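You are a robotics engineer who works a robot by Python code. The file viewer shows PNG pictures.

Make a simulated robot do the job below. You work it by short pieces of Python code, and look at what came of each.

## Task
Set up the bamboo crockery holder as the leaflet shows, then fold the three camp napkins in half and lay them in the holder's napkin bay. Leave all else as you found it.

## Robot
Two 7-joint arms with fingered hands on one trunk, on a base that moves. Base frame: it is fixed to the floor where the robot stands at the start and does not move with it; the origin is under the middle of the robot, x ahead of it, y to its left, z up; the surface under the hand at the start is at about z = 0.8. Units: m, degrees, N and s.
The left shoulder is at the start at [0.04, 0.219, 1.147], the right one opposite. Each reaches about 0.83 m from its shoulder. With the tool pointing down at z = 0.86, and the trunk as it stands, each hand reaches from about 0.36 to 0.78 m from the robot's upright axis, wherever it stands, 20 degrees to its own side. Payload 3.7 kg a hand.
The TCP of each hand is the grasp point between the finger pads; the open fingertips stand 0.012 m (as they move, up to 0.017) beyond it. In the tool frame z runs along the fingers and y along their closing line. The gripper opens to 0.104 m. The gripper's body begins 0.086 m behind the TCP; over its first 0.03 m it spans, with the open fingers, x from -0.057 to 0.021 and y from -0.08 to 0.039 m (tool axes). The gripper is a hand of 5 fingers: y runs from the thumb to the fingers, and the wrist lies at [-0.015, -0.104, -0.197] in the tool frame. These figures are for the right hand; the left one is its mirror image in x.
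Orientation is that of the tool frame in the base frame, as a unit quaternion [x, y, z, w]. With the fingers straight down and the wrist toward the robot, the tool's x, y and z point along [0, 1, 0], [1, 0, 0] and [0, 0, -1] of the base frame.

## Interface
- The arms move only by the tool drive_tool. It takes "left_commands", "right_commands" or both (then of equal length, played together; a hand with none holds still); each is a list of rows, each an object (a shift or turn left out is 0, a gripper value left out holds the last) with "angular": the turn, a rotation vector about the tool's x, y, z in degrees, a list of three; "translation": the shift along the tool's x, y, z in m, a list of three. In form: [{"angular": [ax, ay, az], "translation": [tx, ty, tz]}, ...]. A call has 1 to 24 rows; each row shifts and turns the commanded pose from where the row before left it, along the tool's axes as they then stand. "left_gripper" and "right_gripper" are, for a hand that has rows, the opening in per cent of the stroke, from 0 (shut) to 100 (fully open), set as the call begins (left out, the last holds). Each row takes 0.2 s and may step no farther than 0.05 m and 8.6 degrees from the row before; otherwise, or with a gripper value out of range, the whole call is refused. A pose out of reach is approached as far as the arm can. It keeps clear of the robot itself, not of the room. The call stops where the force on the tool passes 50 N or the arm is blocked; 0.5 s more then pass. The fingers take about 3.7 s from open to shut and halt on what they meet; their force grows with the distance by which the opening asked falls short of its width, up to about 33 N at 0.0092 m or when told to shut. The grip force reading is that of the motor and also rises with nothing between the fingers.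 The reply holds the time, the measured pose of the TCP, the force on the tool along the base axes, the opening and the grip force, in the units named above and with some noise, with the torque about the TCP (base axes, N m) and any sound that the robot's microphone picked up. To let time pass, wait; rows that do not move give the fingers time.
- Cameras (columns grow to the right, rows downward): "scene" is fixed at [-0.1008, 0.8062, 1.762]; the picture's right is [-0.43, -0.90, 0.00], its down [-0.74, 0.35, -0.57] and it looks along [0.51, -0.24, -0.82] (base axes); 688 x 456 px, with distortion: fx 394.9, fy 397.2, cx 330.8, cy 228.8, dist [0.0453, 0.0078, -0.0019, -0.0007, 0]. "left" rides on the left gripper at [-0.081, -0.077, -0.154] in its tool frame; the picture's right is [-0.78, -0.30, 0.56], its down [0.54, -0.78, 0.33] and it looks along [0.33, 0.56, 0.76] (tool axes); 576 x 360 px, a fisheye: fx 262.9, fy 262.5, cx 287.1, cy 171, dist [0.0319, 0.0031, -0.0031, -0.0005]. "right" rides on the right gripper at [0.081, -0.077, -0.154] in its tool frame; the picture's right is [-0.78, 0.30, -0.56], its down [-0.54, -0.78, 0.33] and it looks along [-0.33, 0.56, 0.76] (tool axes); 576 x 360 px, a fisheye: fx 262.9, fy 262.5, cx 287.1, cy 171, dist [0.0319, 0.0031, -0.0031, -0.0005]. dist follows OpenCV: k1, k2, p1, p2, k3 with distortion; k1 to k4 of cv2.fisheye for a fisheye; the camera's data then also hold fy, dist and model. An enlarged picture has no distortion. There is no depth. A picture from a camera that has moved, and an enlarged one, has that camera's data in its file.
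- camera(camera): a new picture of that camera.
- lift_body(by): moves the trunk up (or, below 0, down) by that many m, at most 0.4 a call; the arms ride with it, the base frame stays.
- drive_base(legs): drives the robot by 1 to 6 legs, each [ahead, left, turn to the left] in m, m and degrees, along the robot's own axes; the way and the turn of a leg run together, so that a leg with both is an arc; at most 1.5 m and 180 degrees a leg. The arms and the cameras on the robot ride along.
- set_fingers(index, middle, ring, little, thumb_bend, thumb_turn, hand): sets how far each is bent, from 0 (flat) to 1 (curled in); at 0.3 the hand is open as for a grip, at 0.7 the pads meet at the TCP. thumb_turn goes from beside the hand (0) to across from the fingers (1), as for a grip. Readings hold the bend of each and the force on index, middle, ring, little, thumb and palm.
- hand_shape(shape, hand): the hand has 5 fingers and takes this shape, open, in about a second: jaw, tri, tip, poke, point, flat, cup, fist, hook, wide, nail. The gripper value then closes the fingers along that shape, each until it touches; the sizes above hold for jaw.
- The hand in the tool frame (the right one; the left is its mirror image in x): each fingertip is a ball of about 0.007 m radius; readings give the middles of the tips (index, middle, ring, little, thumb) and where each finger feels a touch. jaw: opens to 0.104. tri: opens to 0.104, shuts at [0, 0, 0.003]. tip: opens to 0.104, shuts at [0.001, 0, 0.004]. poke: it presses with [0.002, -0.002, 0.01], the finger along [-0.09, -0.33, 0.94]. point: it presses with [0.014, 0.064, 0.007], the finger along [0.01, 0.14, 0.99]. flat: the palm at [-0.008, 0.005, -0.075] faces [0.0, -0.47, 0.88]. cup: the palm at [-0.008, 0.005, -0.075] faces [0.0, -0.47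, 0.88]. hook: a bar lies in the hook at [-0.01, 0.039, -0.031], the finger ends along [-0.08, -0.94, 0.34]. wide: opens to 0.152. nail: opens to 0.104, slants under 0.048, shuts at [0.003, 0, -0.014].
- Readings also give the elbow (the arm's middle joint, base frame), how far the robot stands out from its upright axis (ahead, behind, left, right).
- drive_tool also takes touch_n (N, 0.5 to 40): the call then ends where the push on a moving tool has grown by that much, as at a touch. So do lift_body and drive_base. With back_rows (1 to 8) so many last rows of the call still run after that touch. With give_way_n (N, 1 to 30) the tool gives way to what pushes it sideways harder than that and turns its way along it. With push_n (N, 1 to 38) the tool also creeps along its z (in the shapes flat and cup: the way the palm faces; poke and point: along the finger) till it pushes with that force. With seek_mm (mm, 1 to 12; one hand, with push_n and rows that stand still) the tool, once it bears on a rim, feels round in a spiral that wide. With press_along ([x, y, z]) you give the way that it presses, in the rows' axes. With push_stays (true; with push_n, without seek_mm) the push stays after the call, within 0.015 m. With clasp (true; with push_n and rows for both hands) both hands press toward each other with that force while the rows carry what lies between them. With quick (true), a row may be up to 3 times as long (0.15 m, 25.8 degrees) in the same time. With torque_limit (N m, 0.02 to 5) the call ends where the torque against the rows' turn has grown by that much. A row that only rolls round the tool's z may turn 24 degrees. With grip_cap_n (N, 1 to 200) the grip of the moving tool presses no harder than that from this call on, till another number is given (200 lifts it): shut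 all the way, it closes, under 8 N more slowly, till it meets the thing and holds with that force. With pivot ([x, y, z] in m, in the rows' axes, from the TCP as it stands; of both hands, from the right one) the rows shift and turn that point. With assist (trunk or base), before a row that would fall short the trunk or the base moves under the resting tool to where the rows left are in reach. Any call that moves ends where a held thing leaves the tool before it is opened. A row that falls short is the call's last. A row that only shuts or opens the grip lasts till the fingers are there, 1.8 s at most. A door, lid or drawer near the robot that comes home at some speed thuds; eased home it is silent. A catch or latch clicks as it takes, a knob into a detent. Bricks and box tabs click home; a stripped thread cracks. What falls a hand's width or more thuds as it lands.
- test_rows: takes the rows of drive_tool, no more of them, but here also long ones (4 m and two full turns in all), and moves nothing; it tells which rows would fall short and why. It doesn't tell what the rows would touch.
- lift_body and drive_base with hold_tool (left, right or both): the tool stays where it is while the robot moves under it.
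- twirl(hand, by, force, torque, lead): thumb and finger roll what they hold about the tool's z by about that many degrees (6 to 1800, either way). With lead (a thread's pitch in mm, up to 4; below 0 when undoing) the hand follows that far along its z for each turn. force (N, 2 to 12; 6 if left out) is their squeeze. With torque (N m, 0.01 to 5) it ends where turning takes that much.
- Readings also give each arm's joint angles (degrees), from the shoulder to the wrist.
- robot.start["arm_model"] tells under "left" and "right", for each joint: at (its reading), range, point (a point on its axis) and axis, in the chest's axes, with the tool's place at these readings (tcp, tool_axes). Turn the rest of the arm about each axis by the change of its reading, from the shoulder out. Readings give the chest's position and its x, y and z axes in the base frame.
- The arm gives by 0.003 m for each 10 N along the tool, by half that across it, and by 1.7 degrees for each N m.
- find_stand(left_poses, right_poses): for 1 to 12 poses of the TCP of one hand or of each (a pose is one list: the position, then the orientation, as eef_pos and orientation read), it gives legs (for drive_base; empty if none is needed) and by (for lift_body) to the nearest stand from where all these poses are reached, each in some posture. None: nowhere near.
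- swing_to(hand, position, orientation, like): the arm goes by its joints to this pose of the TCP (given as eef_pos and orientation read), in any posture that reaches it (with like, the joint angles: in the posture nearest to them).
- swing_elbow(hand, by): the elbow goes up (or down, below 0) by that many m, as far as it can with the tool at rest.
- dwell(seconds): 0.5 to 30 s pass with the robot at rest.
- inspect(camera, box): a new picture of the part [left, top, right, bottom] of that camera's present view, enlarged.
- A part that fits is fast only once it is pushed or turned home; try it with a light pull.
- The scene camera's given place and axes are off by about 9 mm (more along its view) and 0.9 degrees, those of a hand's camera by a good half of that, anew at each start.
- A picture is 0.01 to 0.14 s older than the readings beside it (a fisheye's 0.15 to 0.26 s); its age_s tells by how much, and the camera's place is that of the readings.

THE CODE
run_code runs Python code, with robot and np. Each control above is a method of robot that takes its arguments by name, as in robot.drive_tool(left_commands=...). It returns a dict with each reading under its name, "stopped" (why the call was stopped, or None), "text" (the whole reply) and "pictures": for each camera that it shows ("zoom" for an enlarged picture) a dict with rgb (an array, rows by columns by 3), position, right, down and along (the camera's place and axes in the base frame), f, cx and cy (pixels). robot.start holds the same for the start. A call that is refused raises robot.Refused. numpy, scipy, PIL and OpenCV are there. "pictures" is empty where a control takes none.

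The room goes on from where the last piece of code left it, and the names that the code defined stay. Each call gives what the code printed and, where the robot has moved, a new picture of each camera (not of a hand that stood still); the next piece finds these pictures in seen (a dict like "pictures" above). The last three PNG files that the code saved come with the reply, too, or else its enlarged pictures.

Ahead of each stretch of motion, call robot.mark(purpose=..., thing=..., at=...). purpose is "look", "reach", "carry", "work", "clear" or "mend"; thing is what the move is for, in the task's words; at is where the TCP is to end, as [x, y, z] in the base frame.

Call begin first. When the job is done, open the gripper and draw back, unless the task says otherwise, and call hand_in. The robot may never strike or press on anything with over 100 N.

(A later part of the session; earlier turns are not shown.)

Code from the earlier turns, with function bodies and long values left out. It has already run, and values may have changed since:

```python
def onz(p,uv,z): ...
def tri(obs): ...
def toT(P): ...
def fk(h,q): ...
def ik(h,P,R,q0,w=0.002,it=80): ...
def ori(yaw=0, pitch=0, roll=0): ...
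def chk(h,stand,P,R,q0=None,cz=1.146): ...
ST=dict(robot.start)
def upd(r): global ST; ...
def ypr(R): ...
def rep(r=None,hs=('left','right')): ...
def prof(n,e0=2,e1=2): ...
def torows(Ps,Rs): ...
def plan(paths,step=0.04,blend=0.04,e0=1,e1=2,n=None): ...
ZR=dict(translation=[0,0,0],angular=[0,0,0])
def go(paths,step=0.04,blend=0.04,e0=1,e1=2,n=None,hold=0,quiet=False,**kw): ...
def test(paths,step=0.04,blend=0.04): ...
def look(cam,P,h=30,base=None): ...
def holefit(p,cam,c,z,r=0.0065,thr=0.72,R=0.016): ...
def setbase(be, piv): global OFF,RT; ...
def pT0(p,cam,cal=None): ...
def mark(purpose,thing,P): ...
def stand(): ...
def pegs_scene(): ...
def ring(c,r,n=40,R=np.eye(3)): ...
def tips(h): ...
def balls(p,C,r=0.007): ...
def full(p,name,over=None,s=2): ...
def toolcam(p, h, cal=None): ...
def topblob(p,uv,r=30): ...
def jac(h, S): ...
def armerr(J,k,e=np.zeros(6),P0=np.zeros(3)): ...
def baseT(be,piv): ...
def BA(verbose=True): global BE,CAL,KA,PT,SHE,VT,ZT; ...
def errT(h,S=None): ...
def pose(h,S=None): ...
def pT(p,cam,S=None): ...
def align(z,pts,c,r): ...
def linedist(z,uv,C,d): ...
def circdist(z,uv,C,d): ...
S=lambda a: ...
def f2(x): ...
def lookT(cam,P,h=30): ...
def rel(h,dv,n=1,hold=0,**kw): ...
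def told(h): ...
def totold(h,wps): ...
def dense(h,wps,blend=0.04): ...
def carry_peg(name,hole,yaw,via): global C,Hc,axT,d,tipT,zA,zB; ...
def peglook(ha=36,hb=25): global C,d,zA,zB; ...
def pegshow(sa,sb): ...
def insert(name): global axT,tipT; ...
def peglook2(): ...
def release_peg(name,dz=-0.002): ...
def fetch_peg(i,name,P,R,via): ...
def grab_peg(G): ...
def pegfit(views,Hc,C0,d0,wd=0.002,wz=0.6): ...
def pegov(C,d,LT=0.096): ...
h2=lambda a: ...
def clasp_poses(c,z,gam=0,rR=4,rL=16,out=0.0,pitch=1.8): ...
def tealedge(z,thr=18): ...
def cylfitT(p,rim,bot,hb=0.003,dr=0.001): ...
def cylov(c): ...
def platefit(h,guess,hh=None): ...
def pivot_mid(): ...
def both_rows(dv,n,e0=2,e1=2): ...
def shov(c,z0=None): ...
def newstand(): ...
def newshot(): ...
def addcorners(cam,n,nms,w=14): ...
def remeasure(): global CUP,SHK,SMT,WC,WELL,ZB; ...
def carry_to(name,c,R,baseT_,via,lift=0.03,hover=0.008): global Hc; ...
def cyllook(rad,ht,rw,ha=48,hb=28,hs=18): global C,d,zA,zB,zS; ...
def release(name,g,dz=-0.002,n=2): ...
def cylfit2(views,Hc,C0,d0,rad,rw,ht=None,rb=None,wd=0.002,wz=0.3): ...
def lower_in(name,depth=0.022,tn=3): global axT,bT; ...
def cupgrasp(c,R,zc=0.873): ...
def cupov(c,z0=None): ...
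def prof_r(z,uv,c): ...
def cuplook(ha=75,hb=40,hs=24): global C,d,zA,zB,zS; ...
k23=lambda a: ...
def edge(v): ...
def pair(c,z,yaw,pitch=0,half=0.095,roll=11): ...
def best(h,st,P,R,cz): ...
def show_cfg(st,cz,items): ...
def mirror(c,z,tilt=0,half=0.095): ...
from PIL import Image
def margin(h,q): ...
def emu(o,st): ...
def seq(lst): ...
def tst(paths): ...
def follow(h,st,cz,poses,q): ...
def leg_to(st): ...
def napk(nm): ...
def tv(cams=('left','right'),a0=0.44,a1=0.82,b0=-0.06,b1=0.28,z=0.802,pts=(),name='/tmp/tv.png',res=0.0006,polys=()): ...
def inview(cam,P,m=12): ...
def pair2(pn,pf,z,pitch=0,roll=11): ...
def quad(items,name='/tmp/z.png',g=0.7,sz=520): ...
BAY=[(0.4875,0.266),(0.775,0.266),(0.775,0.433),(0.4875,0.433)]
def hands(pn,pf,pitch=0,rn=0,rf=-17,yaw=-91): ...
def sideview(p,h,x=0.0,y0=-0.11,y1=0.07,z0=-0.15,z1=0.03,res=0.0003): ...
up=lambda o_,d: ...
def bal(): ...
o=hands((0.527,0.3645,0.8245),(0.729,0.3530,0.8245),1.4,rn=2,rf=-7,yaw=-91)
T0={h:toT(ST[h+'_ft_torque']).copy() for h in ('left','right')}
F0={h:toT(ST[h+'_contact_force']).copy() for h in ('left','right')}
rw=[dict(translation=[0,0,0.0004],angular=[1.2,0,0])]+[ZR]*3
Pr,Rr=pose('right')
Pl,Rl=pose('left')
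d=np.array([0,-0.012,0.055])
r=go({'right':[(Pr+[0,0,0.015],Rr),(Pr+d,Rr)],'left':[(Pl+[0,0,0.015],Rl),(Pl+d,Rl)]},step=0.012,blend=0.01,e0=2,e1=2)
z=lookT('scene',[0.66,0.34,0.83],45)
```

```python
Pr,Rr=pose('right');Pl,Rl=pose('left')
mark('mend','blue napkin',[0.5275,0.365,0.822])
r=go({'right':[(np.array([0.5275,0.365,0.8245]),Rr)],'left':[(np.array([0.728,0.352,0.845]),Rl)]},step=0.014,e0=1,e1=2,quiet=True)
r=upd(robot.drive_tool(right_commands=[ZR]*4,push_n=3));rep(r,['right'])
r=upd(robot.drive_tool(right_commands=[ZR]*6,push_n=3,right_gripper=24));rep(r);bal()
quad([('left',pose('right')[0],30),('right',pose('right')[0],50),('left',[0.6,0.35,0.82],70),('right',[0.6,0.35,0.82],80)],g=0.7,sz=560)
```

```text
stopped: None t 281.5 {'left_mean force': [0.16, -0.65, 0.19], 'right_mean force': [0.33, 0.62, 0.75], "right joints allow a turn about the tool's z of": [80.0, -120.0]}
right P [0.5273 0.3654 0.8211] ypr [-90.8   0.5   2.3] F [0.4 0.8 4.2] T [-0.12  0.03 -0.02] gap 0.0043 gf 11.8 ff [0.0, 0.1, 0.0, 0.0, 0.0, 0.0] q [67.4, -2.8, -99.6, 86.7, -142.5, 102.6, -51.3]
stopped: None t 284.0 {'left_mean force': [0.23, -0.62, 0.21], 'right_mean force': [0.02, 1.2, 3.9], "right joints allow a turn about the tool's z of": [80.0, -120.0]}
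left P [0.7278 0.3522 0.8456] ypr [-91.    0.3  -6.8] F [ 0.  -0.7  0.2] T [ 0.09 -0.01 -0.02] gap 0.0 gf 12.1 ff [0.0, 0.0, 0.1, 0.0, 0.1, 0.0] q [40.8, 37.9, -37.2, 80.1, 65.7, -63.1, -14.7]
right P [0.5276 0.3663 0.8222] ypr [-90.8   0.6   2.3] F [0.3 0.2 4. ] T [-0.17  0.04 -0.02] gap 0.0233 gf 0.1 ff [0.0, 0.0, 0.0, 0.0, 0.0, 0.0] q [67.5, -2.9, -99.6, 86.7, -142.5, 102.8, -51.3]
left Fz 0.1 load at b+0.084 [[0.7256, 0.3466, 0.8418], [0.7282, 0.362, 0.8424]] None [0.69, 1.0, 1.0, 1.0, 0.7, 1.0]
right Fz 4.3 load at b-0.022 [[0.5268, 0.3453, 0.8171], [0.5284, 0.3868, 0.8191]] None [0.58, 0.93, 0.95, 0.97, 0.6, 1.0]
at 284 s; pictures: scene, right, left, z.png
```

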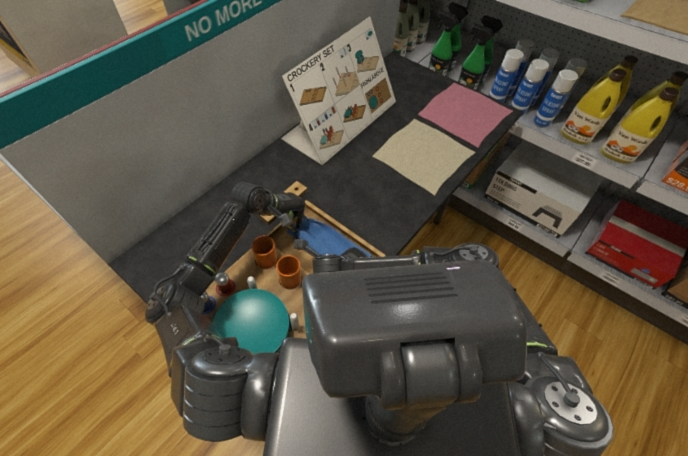

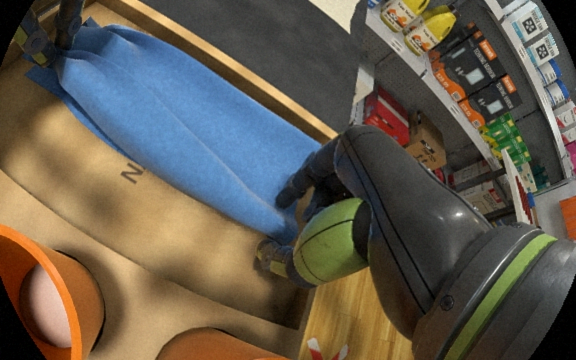

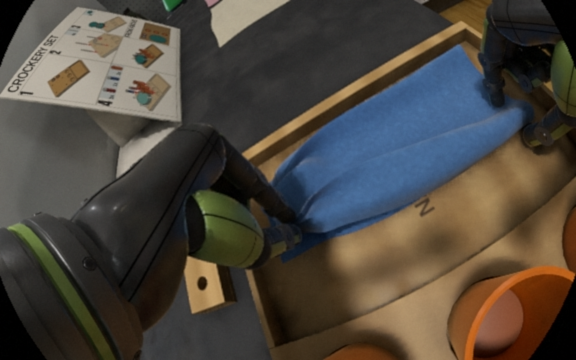

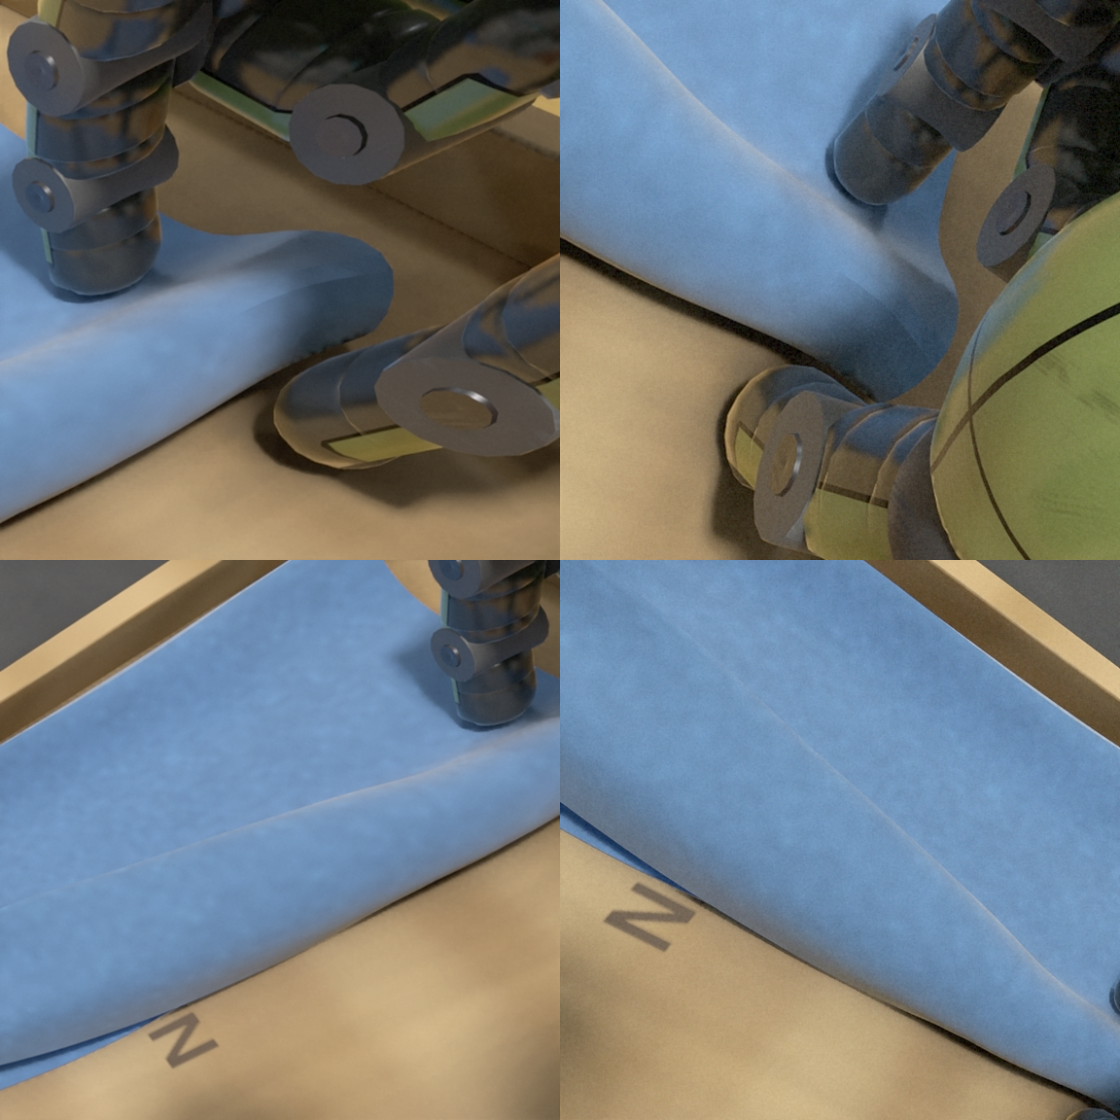

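```python
Pr,Rr=pose('right');Pl,Rl=pose('left')
mark('mend','blue napkin',[0.725,0.33,0.93])
r=go({'right':[(Pr+[0,0,0.02],Rr),(Pr+[-0.005,0,0.05],Rr)],'left':[(np.array([0.724,0.335,0.925]),Rl)]},step=0.014,blend=0.01,e0=1,e1=2)
quad([('left',[0.55,0.35,0.82],50),('right',[0.55,0.35,0.82],70),('left',[0.63,0.34,0.85],95),('right',[0.63,0.34,0.85],95)],g=0.7,sz=560)
z=lookT('scene',[0.66,0.34,0.85],45);Image.fromarray((255*(z['rgb']/255.)**0.7).astype(np.uint8)).save('/tmp/z2.png')
```

```text
stopped: None t 286.0 {"left joints allow a turn about the tool's z of": [70.0, -160.0], "right joints allow a turn about the tool's z of": [250.0, -110.0]}
right P [0.5223 0.3651 0.8712] ypr [-90.7   0.4   2.3] F [ 0.2  0.2 -0.3] T [-0.05  0.03 -0.02] gap 0.0264 gf 0.1 ff [0.1, 0.0, 0.1, 0.1, 0.1, 0.1] q [75.5, -1.8, -99.4, 93.0, -134.0, 105.5, -48.7]
left P [0.7242 0.3351 0.9246] ypr [-91.1   0.2  -6.8] F [-0.2 -0.6 -0.2] T [ 0.06 -0.01 -0.01] gap 0.0 gf 12.1 ff [0.0, 0.1, 0.0, 0.0, 0.0, 0.1] q [49.1, 37.5, -36.6, 83.5, 66.3, -72.3, -8.6]
at 286 s; pictures: scene, right, left, z.png, z2.png
```

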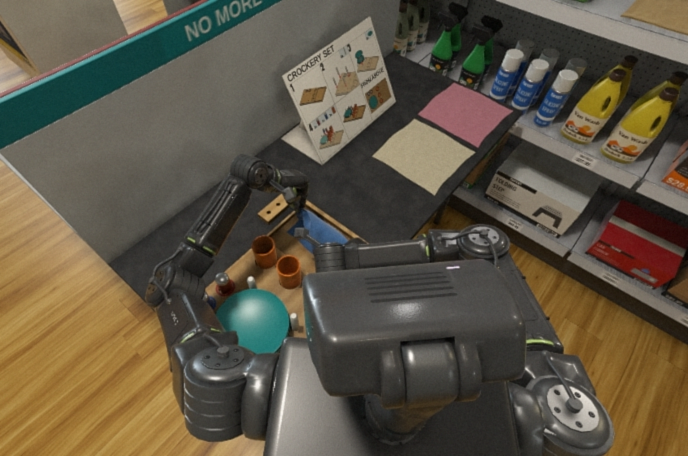

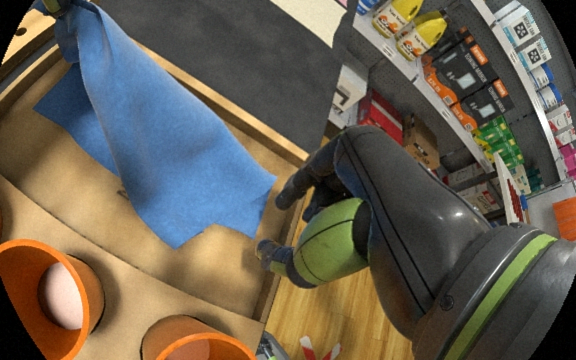

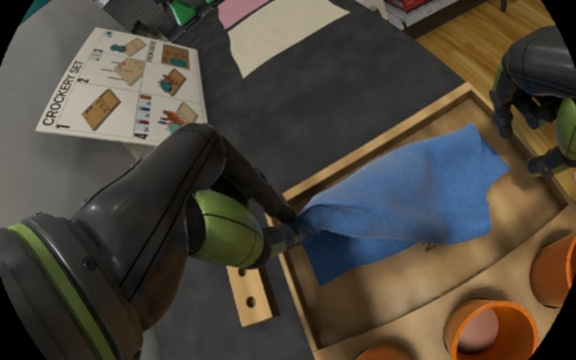

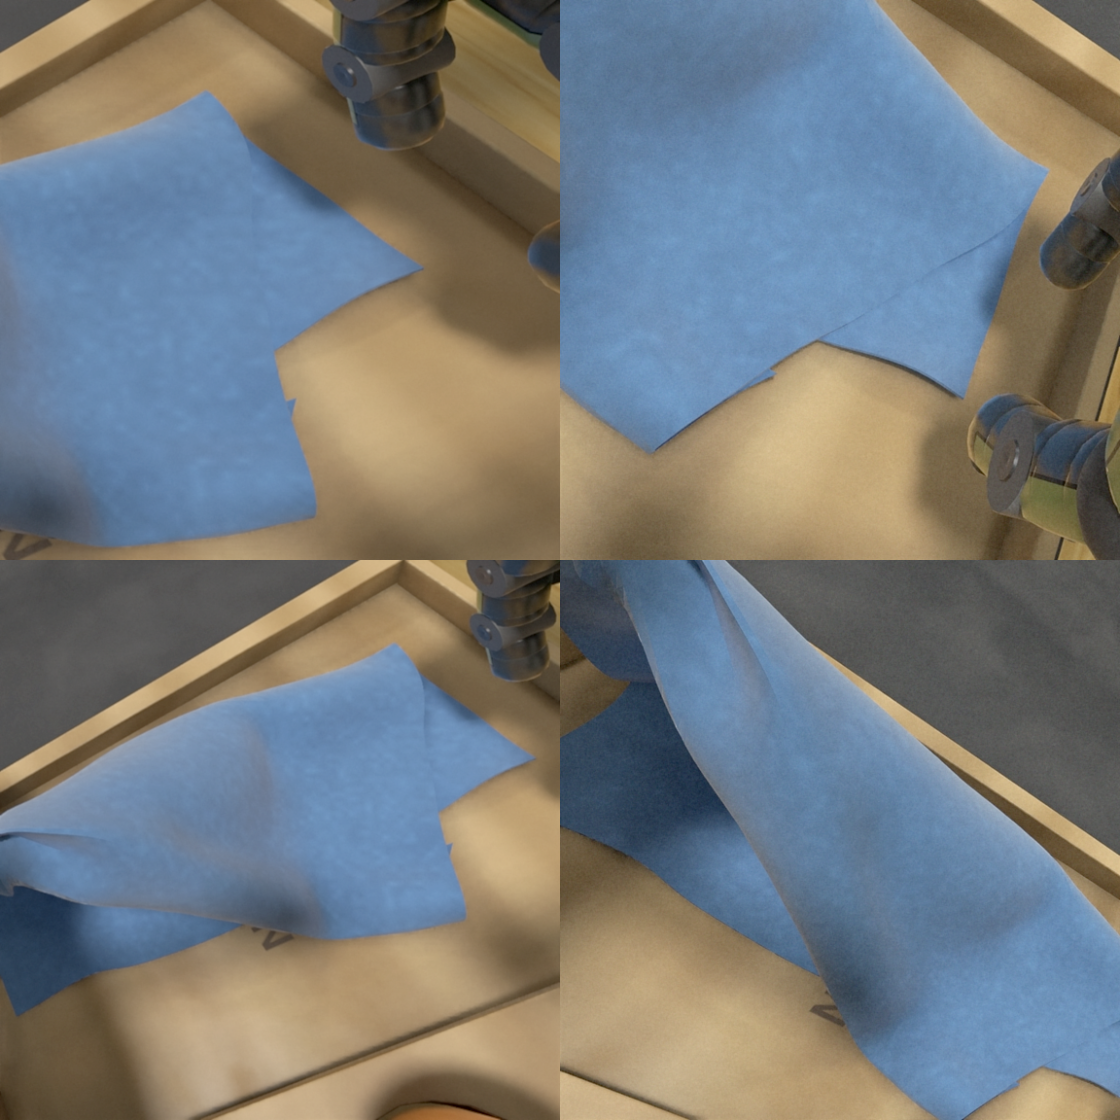

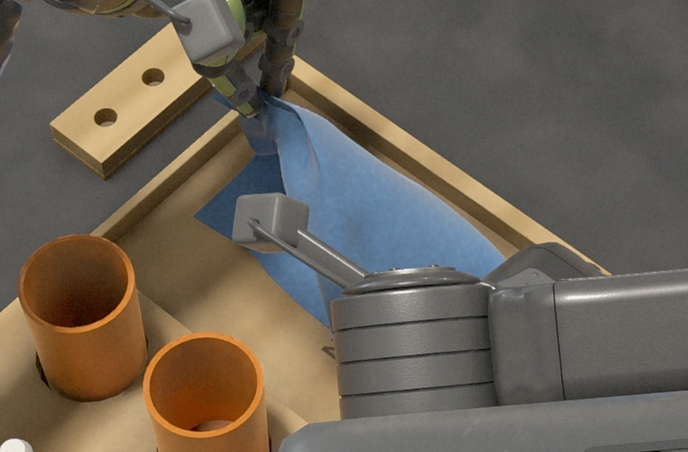

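```python
tv(a0=0.48,a1=0.78,b0=0.25,b1=0.45,z=0.811,polys=[BAY],res=0.0004,pts=[t for h in ('right',) for t in tips(h)[[0,4]]])
```

```text
at 286 s; pictures: tv.png
```

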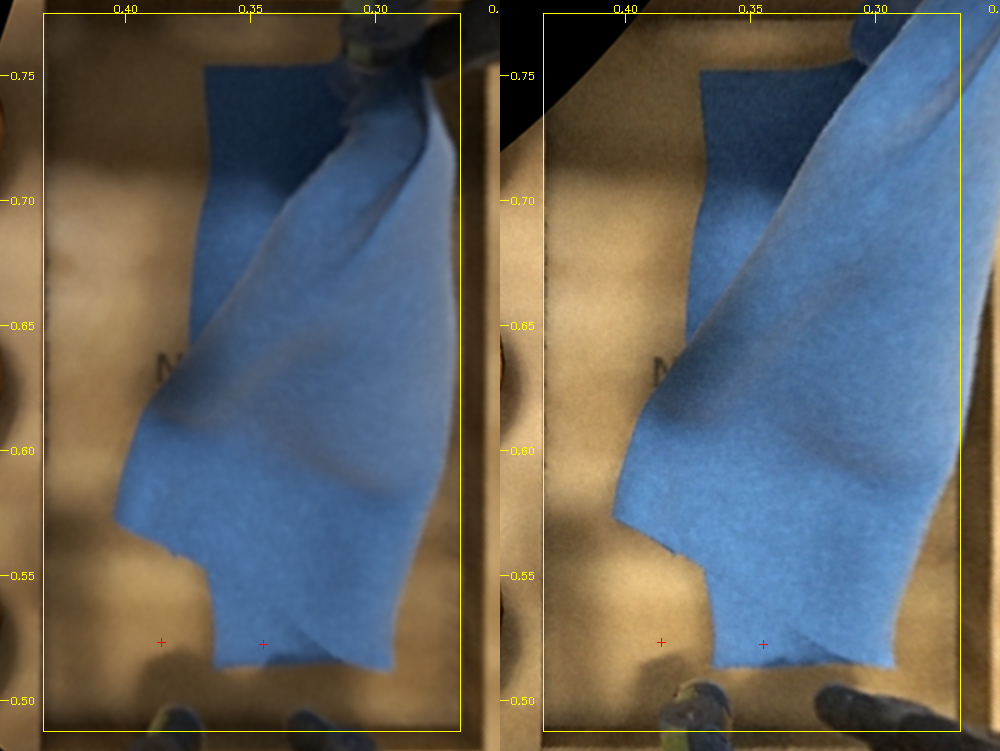

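```python
Pr,Rr=pose('right');Pl,Rl=pose('left')
Rr2=ori(-15,-0.3,0)
tg=np.array([0.596,0.389,0.842])
paths={'right':[(np.array([0.56,0.375,0.875]),ori(-50,0,0)),(tg+[0,0,0.02],Rr2),(tg,Rr2)],'left':[(np.array([0.748,0.372,0.897]),Rl)]}
test(paths,step=0.04,blend=0.03)
mark('mend','blue napkin',tg-[0,0,0.02])
r=go(paths,step=0.04,blend=0.03,e0=1,e1=2,right_gripper=47)
print(tips('right')[[0,4]])
tv(a0=0.48,a1=0.78,b0=0.25,b1=0.45,z=0.811,polys=[BAY],res=0.0004,pts=[t for h in ('right',) for t in tips(h)[[0,4]]])
```

```text
13 every row is in reach
left fingertips at the last pose, as now bent (base frame): [[0.521, 0.65, 0.893], [0.534, 0.664, 0.955], [0.549, 0.673, 0.96], [0.559, 0.68, 0.962], [0.517, 0.665, 0.894]]
right fingertips at the last pose, as now bent (base frame): [[0.392, 0.612, 0.841], [0.37, 0.599, 0.892], [0.37, 0.582, 0.899], [0.37, 0.57, 0.906], [0.351, 0.605, 0.842]]
stopped: None t 289.0 {"left joints allow a turn about the tool's z of": [70.0, -170.0], "right joints allow a turn about the tool's z of": [90.0, -20.0]}
right P [0.5963 0.3887 0.8417] ypr [-15.1  -0.1  -0.1] F [ 0.1  0.4 -0.2] T [-0.06 -0.01 -0.01] gap 0.048 gf 0.1 ff [0.0, 0.1, 0.0, 0.0, 0.0, 0.0] q [82.0, 3.5, -110.0, 89.0, -134.3, 48.6, -112.3]
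left P [0.7482 0.3722 0.897 ] ypr [-91.    0.2  -6.8] F [ 0.1 -0.6  0. ] T [ 0.06  0.01 -0.02] gap 0.0 gf 11.6 ff [0.0, 0.0, 0.0, 0.0, 0.0, 0.1] q [43.3, 42.6, -34.0, 84.2, 69.7, -69.2, -13.9]
[[0.6265 0.3802 0.8378]
 [0.5641 0.398  0.839 ]]
at 289 s; pictures: scene, right, left, tv.png
```

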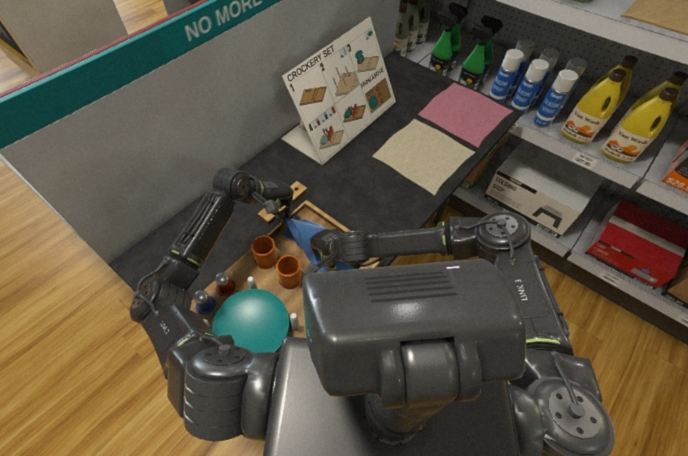

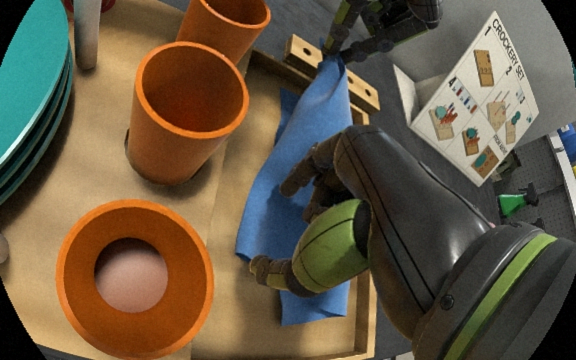

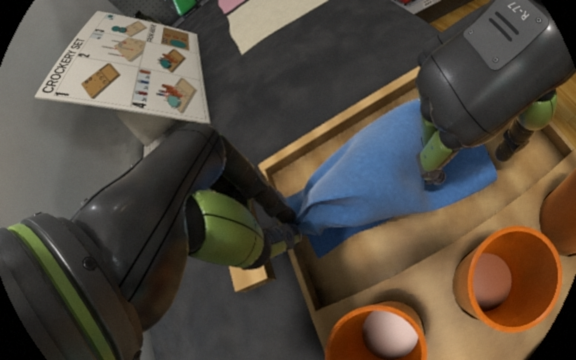

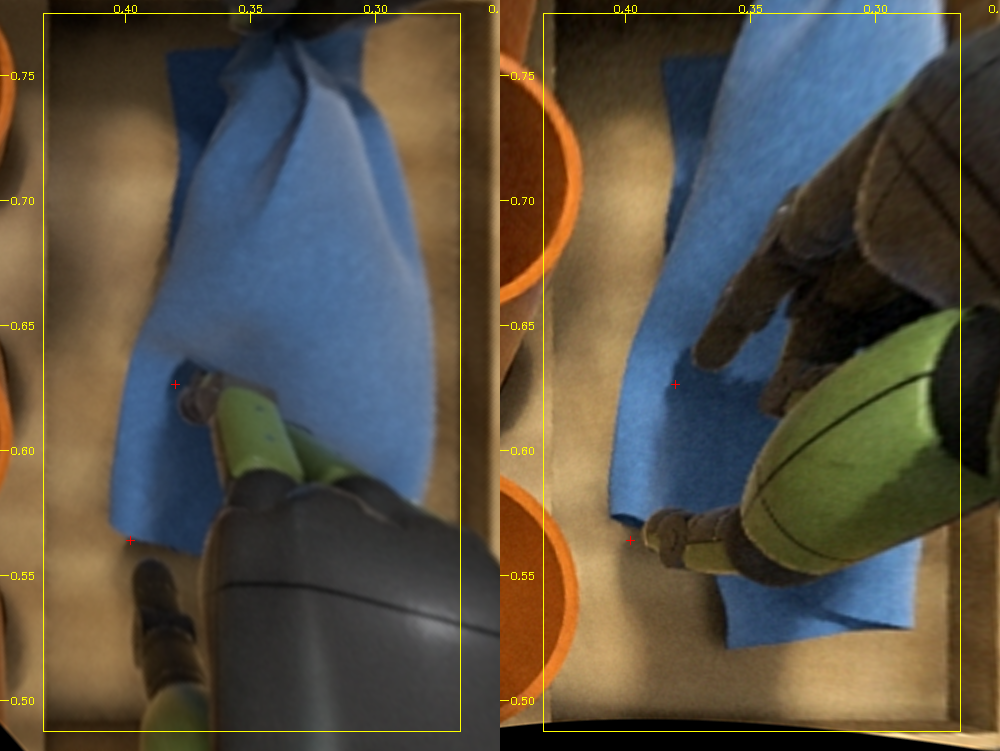

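```python
Rr2=ori(-6.5,0.2,0);tg=np.array([0.599,0.3925,0.826])
r=go({'right':[(tg+[0,0,0.006],Rr2),(tg,Rr2)]},n=4,blend=0.005,e0=1,e1=1,quiet=True)
T0['right']=toT(ST['right_ft_torque']).copy();F0['right']=toT(ST['right_contact_force']).copy()
r=upd(robot.drive_tool(right_commands=[ZR]*7,push_n=6));rep(r,['right'])
F=toT(ST['right_contact_force'])-F0['right'];T=toT(ST['right_ft_torque'])-T0['right'];la=-(T[1]+0.011*F[0])/F[2]
print('load at a%+.3f'%la,tips('right')[[0,4]],r.get('right_touch'))
th=float(np.clip(-la/0.031*0.5,-0.6,0.6))
r=upd(robot.drive_tool(right_commands=[dict(translation=[0,0,0],angular=[th,0,0])]+[ZR]*13,push_n=6,right_gripper=0,grip_cap_n=12));rep(r,['right'])
quad([('left',pose('right')[0],35),('right',pose('right')[0],55)],g=0.7,sz=560)
```

```text
stopped: None t 292.1 {'left_mean force': [0.17, -0.51, -0.01], 'right_mean force': [-0.27, 0.2, 4.23], 'right_touch': [None, None, None, None, [0.0038, -0.0358, 0.0116]], "right joints allow a turn about the tool's z of": [90.0, -20.0]}
right P [0.5994 0.3927 0.8203] ypr [-6.3  0.5  0.1] F [-0.4  0.3  6.1] T [-0.08 -0.07 -0.02] gap 0.048 gf 0.0 ff [0.1, 0.0, 0.0, 0.1, 1.1, 0.0] q [80.7, 3.2, -112.5, 85.4, -132.4, 39.9, -121.5]
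load at a+0.019 [[0.6306 0.3888 0.8167]
 [0.568  0.3964 0.8163]] [None, None, None, None, [0.0038, -0.0358, 0.0116]]
stopped: None t 295.4 {'left_mean force': [-0.7, -0.78, -0.65], 'right_mean force': [0.53, 0.57, 6.09], "right joints allow a turn about the tool's z of": [90.0, -20.0]}
right P [0.6001 0.3925 0.8212] ypr [-6.3  0.8 -0.1] F [ 0.8 -0.2  4.9] T [-0.08 -0.07 -0.03] gap 0.0019 gf 12.2 ff [0.0, 0.0, 0.0, 0.0, 0.0, 0.1] q [80.6, 3.3, -112.4, 85.5, -132.8, 39.8, -121.3]
at 297 s; pictures: scene, right, z.png
```

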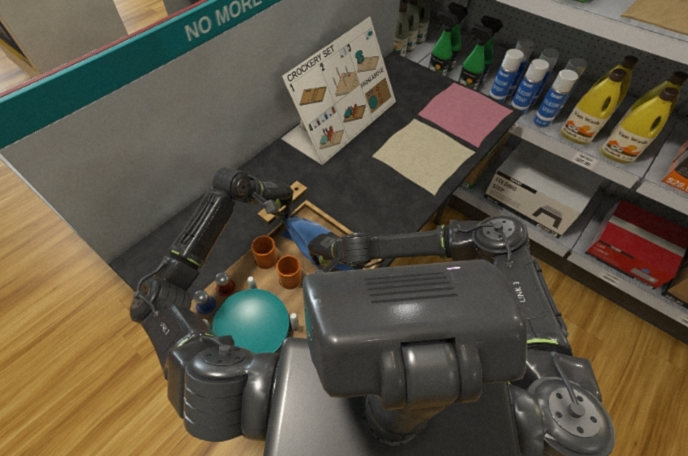

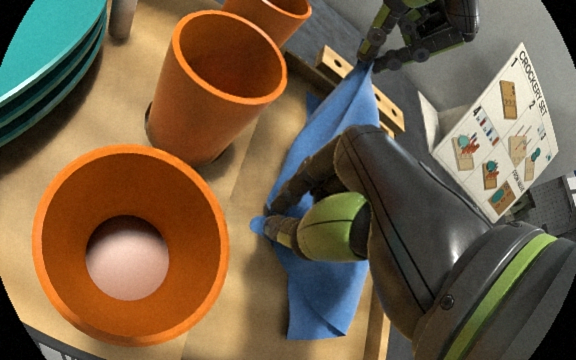

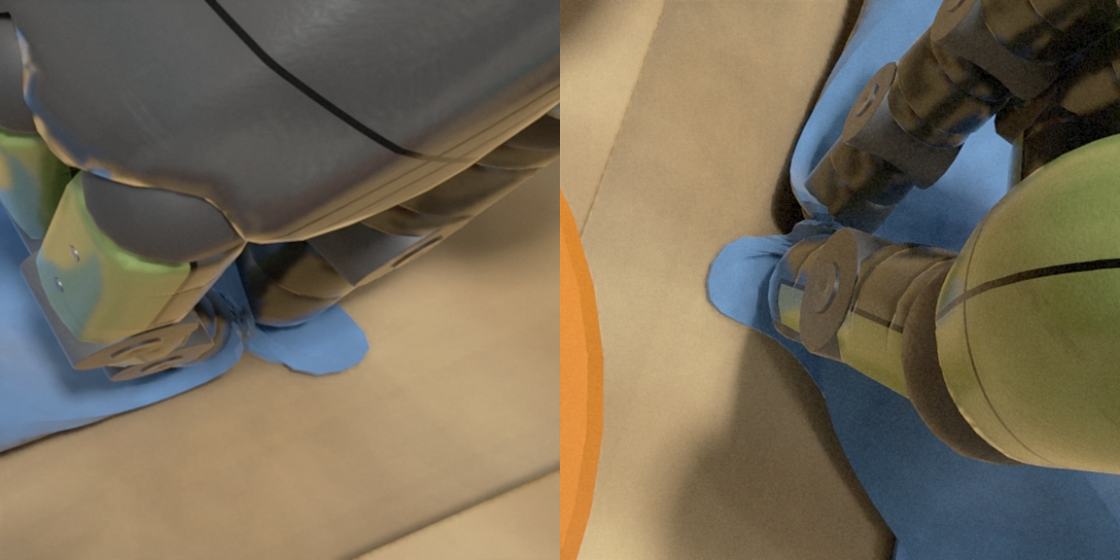

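```python
Pr,Rr=pose('right');Pl,Rl=pose('left')
mark('mend','blue napkin',[0.57,0.36,0.905])
r=go({'right':[(Pr+[0,0,0.02],Rr),(np.array([0.572,0.36,0.905]),Rr)],'left':[(Pl+[-0.004,0,-0.002],Rl),(np.array([0.733,0.35,0.905]),Rl)]},step=0.014,blend=0.01,e0=2,e1=2)
quad([('left',pose('right')[0]-[0,0,0.03],55),('right',pose('right')[0]-[0,0,0.03],75)],g=0.7,sz=560)
```

```text
stopped: None t 299.8 {"left joints allow a turn about the tool's z of": [70.0, -170.0], "right joints allow a turn about the tool's z of": [130.0, -20.0]}
right P [0.5712 0.3599 0.9017] ypr [-6.2  0.4 -0. ] F [ 0.1  0.5 -0.4] T [-0.05  0.   -0.02] gap 0.0017 gf 11.5 ff [0.0, 0.0, 0.0, 0.1, 0.1, 0.0] q [91.7, 12.1, -110.0, 96.5, -121.8, 42.3, -126.5]
left P [0.7338 0.3497 0.905 ] ypr [-91.1   0.1  -6.8] F [ 0.1 -0.3  0. ] T [ 0.02  0.01 -0.01] gap 0.0 gf 11.7 ff [0.1, 0.0, 0.1, 0.1, 0.1, 0.0] q [46.0, 39.4, -35.6, 83.5, 67.3, -70.2, -11.3]
at 300 s; pictures: scene, right, left, z.png
```

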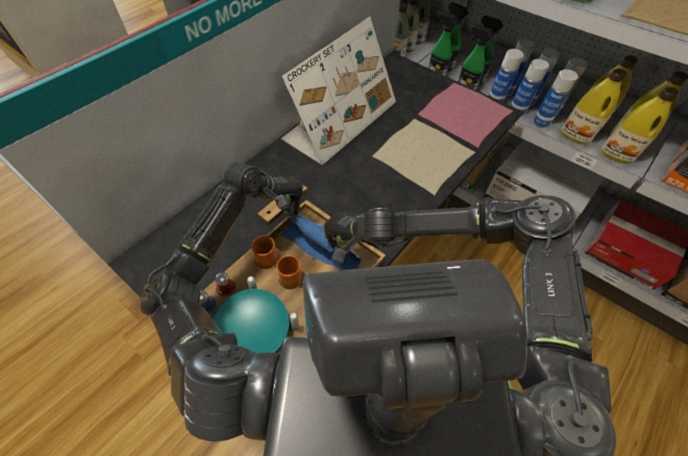

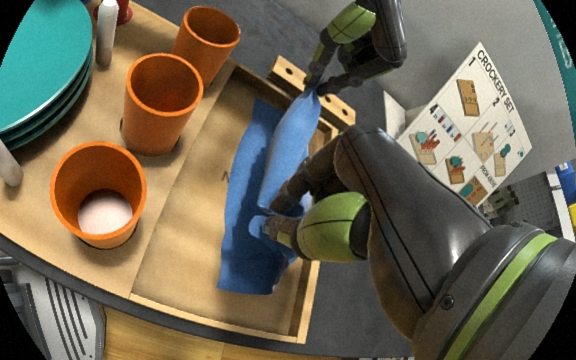

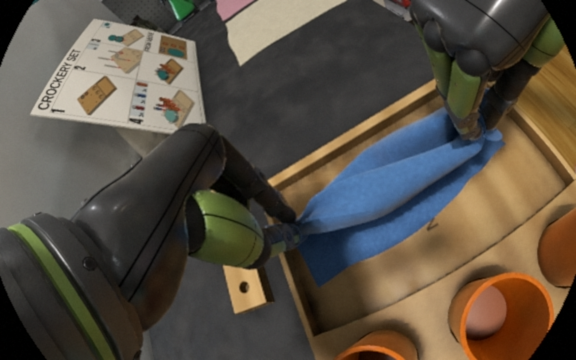

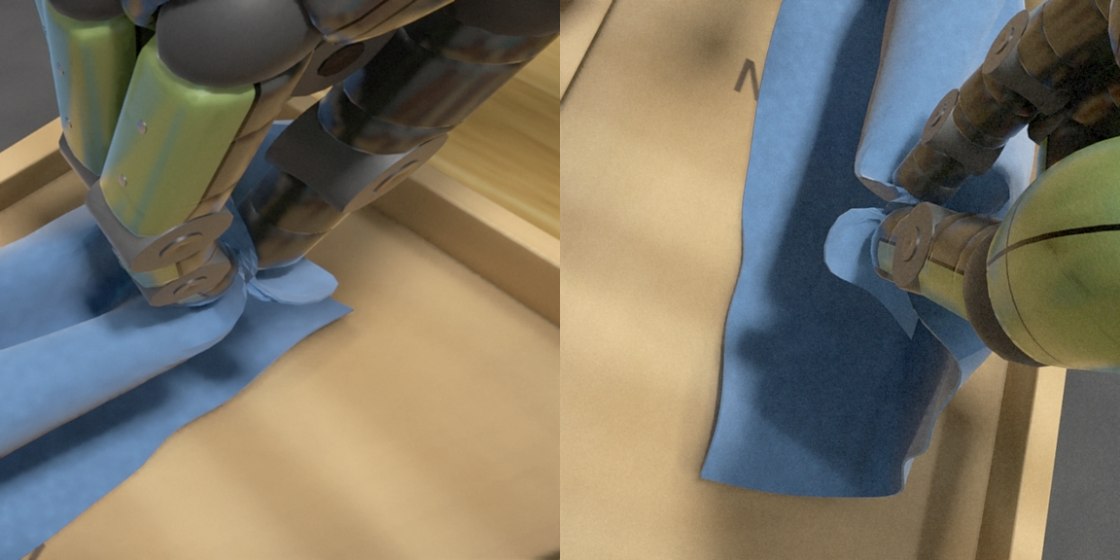

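```python
mark('mend','blue napkin',[0.565,0.025,0.822])
r=upd(robot.drive_base(legs=[leg_to((0.221,0.465,-55))]));rep(r);print(stand())
k=newstand()
Pr,Rr=pose('right');Pl,Rl=pose('left')
paths={'right':[(np.array([0.566,0.06,0.865]),Rr),(np.array([0.565,0.022,0.822]),Rr)],'left':[(np.array([0.729,0.055,0.865]),Rl),(np.array([0.729,0.017,0.824]),Rl)]}
test(paths,step=0.02)
r=go(paths,step=0.02,blend=0.03,e0=1,e1=2)
tv(a0=0.46,a1=0.80,b0=-0.07,b1=0.29,z=0.802,res=0.0006)
z=lookT('scene',[0.63,0.12,0.81],60);Image.fromarray((255*(z['rgb']/255.)**0.7).astype(np.uint8)).save('/tmp/z2.png')
```

```text
stopped: None t 302.7 {}
left P [0.7318 0.129  0.9051] ypr [-90.9   0.3  -6.7] F [ 0.1 -0.3 -0.1] T [ 0.02  0.01 -0.02] gap 0.0 gf 12.0 ff [0.0, 0.0, 0.0, 0.0, 0.0, 0.0] q [45.9, 39.4, -35.5, 83.6, 67.3, -70.2, -11.3]
right P [0.5692 0.1386 0.9014] ypr [-6.2  0.3  0. ] F [ 0.2  0.5 -0.2] T [-0.06  0.02 -0.02] gap 0.0017 gf 12.0 ff [0.1, 0.0, 0.0, 0.0, 0.0, 0.1] q [91.7, 12.1, -110.0, 96.5, -121.7, 42.3, -126.6]
[  0.2224   0.4642 -54.6798]
9 every row is in reach
left fingertips at the last pose, as now bent (base frame): [[0.653, 0.32, 0.819], [0.666, 0.334, 0.881], [0.681, 0.343, 0.886], [0.691, 0.35, 0.888], [0.65, 0.335, 0.82]]
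right fingertips at the last pose, as now bent (base frame): [[0.51, 0.269, 0.821], [0.5, 0.254, 0.884], [0.503, 0.237, 0.891], [0.506, 0.225, 0.894], [0.496, 0.263, 0.822]]
stopped: None t 305.1 {"left joints allow a turn about the tool's z of": [10.0, -100.0], "right joints allow a turn about the tool's z of": [0.0, 0.0]}
right P [0.5647 0.0219 0.8221] ypr [-6.   0.4  0.1] F [0.2 0.7 0. ] T [-0.04 -0.   -0.01] gap 0.0017 gf 11.7 ff [0.1, 0.0, 0.0, 0.1, 0.1, 0.0] q [83.8, 14.6, -115.1, 73.9, -103.5, 26.1, -157.2]
left P [0.7286 0.0168 0.8243] ypr [-91.    0.2  -6.8] F [ 0.1 -0.4  0.4] T [ 0.06  0.02 -0.02] gap 0.0 gf 11.9 ff [0.0, 0.0, 0.1, 0.1, 0.1, 0.0] q [56.1, 17.0, -40.2, 43.9, 63.6, -57.8, -27.8]
at 305 s; pictures: scene, right, left, tv.png, z2.png
```

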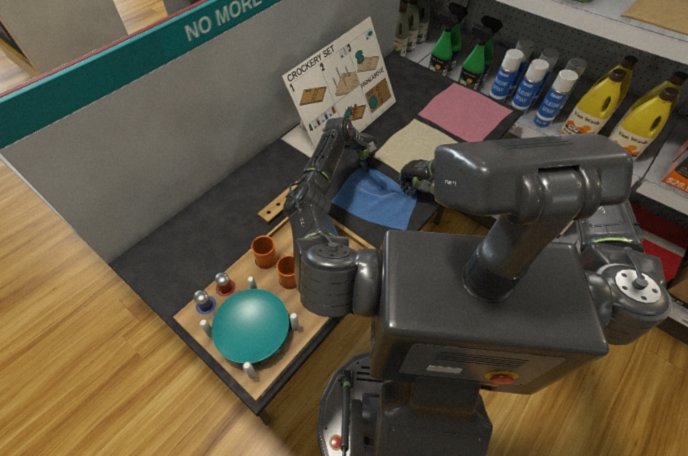

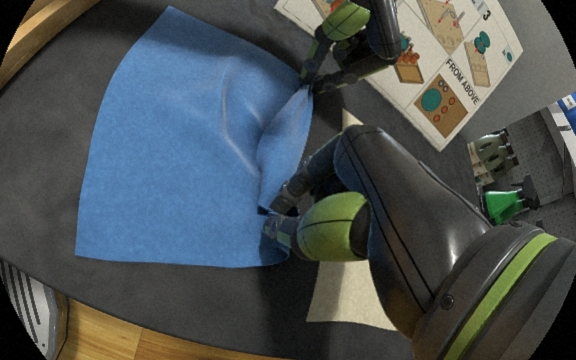

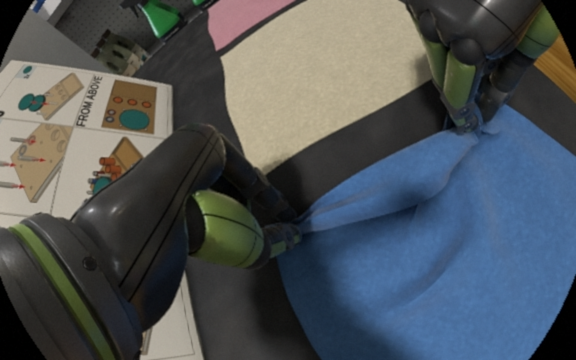

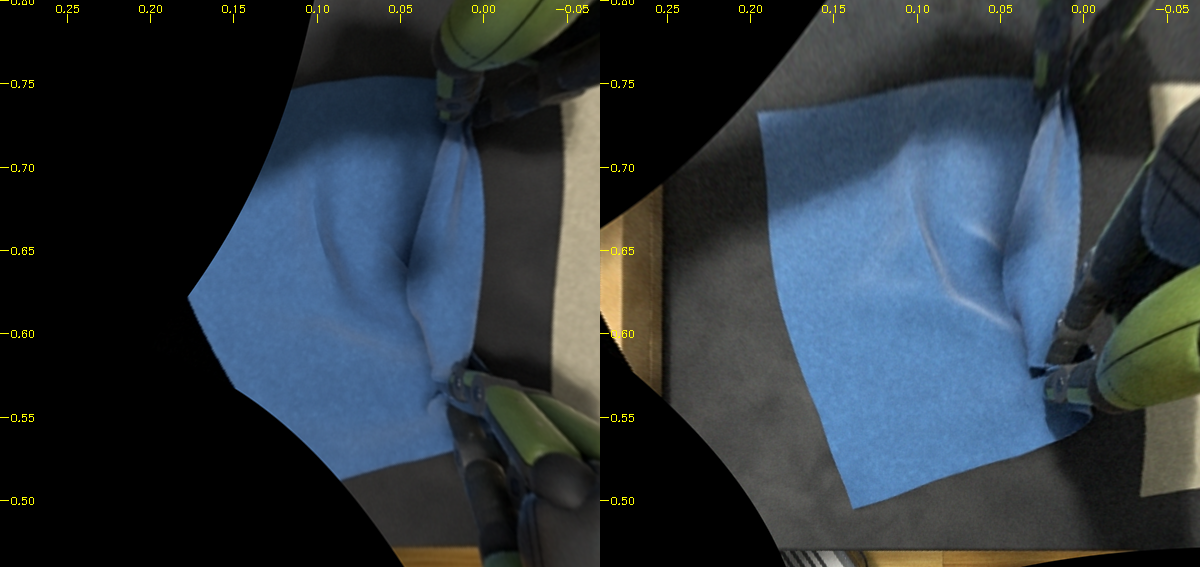

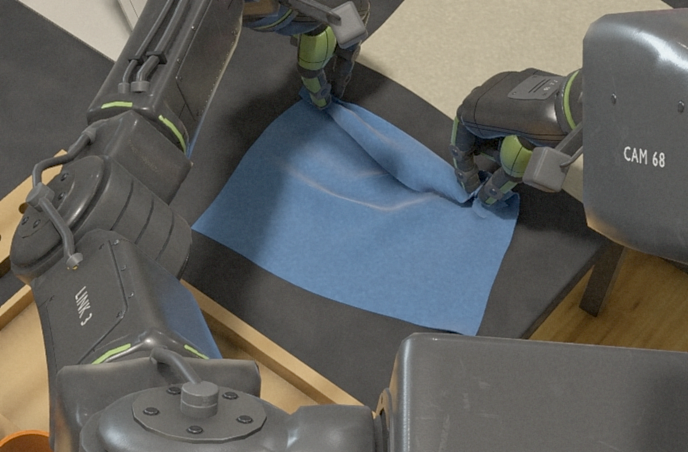

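```python
Pr,Rr=pose('right');Pl,Rl=pose('left')
Rr2=ori(-18,0,0)
paths={'right':[(np.array([0.558,0.05,0.93]),ori(-12,0,0)),(np.array([0.556,0.03,1.035]),Rr2)],'left':[(np.array([0.721,0.04,0.93]),Rl),(np.array([0.719,0.015,1.035]),Rl)]}
test(paths,step=0.03)
mark('mend','blue napkin',[0.556,0.03,1.035])
r=go(paths,step=0.028,blend=0.04,e0=2,e1=3)
z=lookT('scene',[0.63,0.02,0.92],65);Image.fromarray((255*(z['rgb']/255.)**0.7).astype(np.uint8)).save('/tmp/z2.png')
```

```text
9 every row is in reach
left fingertips at the last pose, as now bent (base frame): [[0.645, 0.314, 1.03], [0.658, 0.327, 1.092], [0.673, 0.336, 1.097], [0.684, 0.343, 1.099], [0.642, 0.329, 1.031]]
right fingertips at the last pose, as now bent (base frame): [[0.498, 0.27, 1.033], [0.486, 0.258, 1.096], [0.486, 0.241, 1.103], [0.486, 0.229, 1.107], [0.484, 0.267, 1.034]]
stopped: None t 307.8 {"left joints allow a turn about the tool's z of": [30.0, -110.0], "right joints allow a turn about the tool's z of": [130.0, -10.0]}
right P [0.5556 0.0307 1.0353] ypr [-17.9  -0.2   0.1] F [ 0.2  0.5 -0.4] T [-0.06 -0.01 -0.02] gap 0.0017 gf 12.1 ff [0.0, 0.1, 0.0, 0.0, 0.0, 0.1] q [106.9, 20.2, -106.2, 90.4, -96.6, 48.8, -140.5]
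left P [0.7194 0.0151 1.0344] ypr [-91.    0.1  -6.8] F [ 0.1 -0.4 -0.1] T [ 0.04  0.01 -0.01] gap 0.0 gf 12.1 ff [0.0, 0.1, 0.0, 0.0, 0.0, 0.0] q [71.1, 21.0, -38.1, 59.9, 62.8, -80.6, -10.8]
at 309 s; pictures: scene, right, left, z2.png
```

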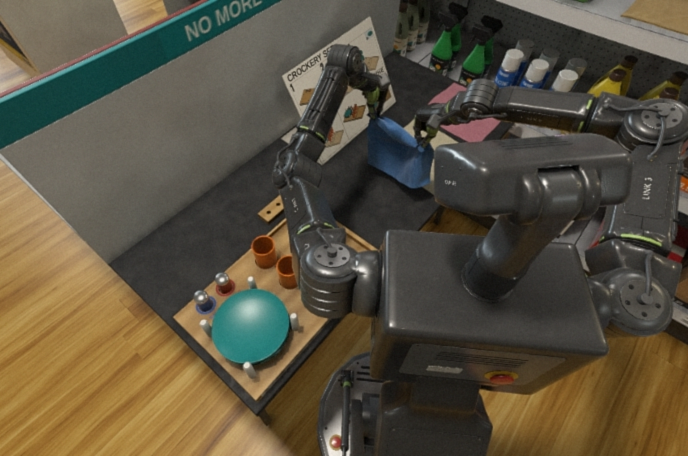

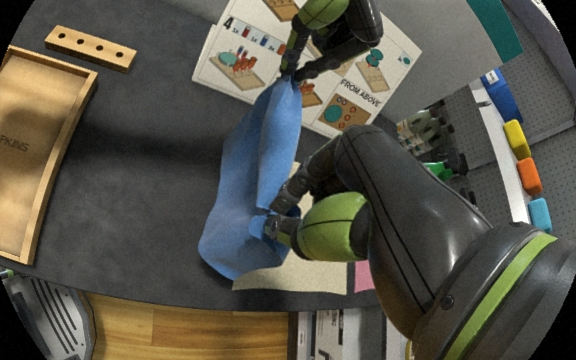

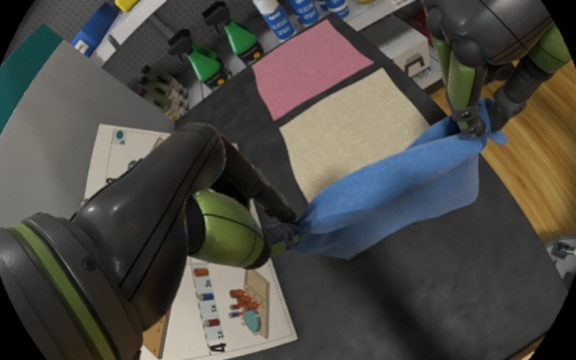

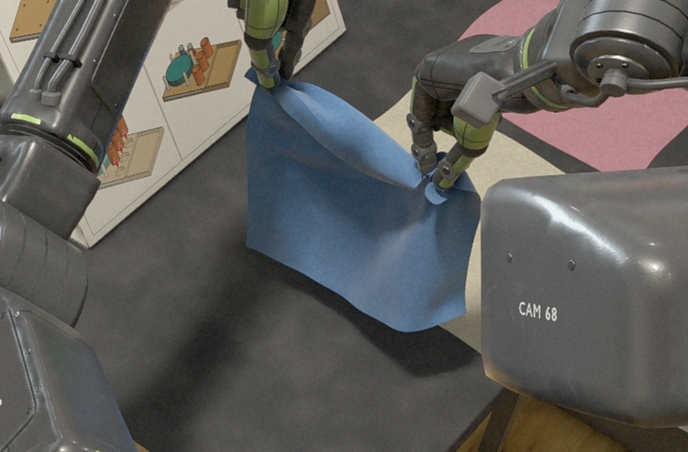

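```python
zs=z;pl=pT(seen['left'],'left');pr=pT(seen['right'],'right')
print('far',tri([(zs,(246,246)),(pl,(347,260))]))
print('near',tri([(zs,(465,315)),(pr,(232,281))]),[onz(zs,(465,315),zz).round(3) for zz in (0.82,0.84,0.86)])
print('bulge',tri([(zs,(405,332)),(pr,(198,250))]),tri([(zs,(405,332)),(pl,(478,198))]))
quad([('right',[0.54,0.02,0.86],70),('left',[0.63,0.02,0.88],90)],g=0.7,sz=560)
```

```text
far (array([0.7284, 0.0159, 0.8242]), [0.00021644945176472417, 0.00021644945176465426])
near (array([ 0.5139, -0.0049,  0.8702]), [0.00045186097290384077, 0.0004518609729035592]) [array([[ 0.529, -0.048,  0.82 ]]), array([[ 0.523, -0.031,  0.84 ]]), array([[ 0.517, -0.013,  0.86 ]])]
bulge (array([0.5455, 0.0419, 0.8664]), [0.001644206343094421, 0.001644206343094435]) (array([0.542 , 0.043 , 0.8701]), [0.0014295462520672255, 0.001429546252067282])
at 310 s; pictures: z.png
```

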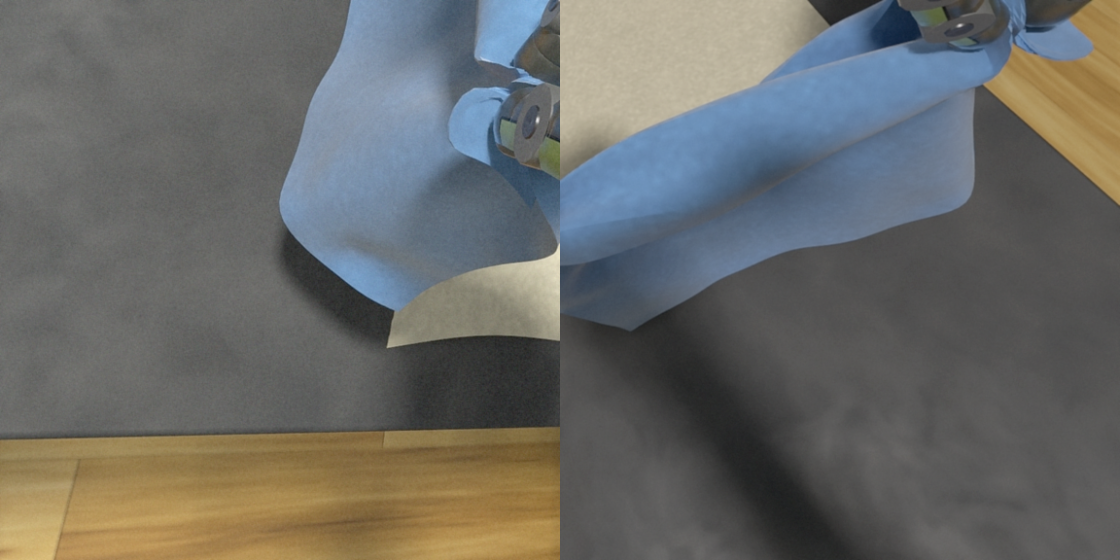

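```python
Pr,Rr=pose('right');Pl,Rl=pose('left')
Rr3=ori(-10,0,0)
paths={'right':[(np.array([0.562,0.012,0.968]),Rr),(np.array([0.562,0.095,0.905]),Rr),(np.array([0.562,0.163,0.8175]),Rr3)],
       'left':[(np.array([0.722,-0.005,1.012]),Rl),(np.array([0.722,0.11,0.93]),Rl),(np.array([0.722,0.200,0.822]),Rl)]}
test(paths,step=0.025)
mark('mend','blue napkin',[0.562,0.163,0.8175])
r=go(seq([{h:paths[h][0] for h in paths}]),step=0.02,e0=1,e1=1,quiet=True)
r=go({h:paths[h][1:] for h in paths},step=0.024,blend=0.06,e0=1,e1=2)
tv(a0=0.46,a1=0.80,b0=-0.07,b1=0.29,z=0.802,res=0.0006)
z=lookT('scene',[0.63,0.12,0.81],60);Image.fromarray((255*(z['rgb']/255.)**0.7).astype(np.uint8)).save('/tmp/z2.png')
```

```text
14 every row is in reach
left fingertips at the last pose, as now bent (base frame): [[0.57, 0.482, 0.817], [0.583, 0.496, 0.879], [0.598, 0.505, 0.884], [0.608, 0.512, 0.887], [0.567, 0.497, 0.818]]
right fingertips at the last pose, as now bent (base frame): [[0.449, 0.394, 0.815], [0.438, 0.38, 0.878], [0.44, 0.363, 0.885], [0.443, 0.352, 0.889], [0.435, 0.389, 0.816]]
stopped: None t 315.1 {"left joints allow a turn about the tool's z of": [110.0, -110.0], "right joints allow a turn about the tool's z of": [110.0, -20.0]}
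right P [0.5609 0.1646 0.8175] ypr [-10.   -0.3   0.1] F [0.2 0.5 0. ] T [-0.06 -0.03 -0.02] gap 0.0017 gf 11.7 ff [0.0, 0.0, 0.0, 0.0, 0.1, 0.0] q [82.3, 7.9, -115.2, 93.6, -138.0, 42.8, -111.9]
left P [0.7222 0.1998 0.8214] ypr [-90.9   0.2  -6.8] F [-0.4 -0.6  0. ] T [0.04 0.   0.01] gap 0.0 gf 11.7 ff [0.0, 0.0, 0.0, 0.0, 0.1, 0.1] q [28.6, 46.9, -32.6, 90.7, 68.4, -59.2, -15.2]
at 315 s; pictures: scene, right, left, tv.png, z2.png
```

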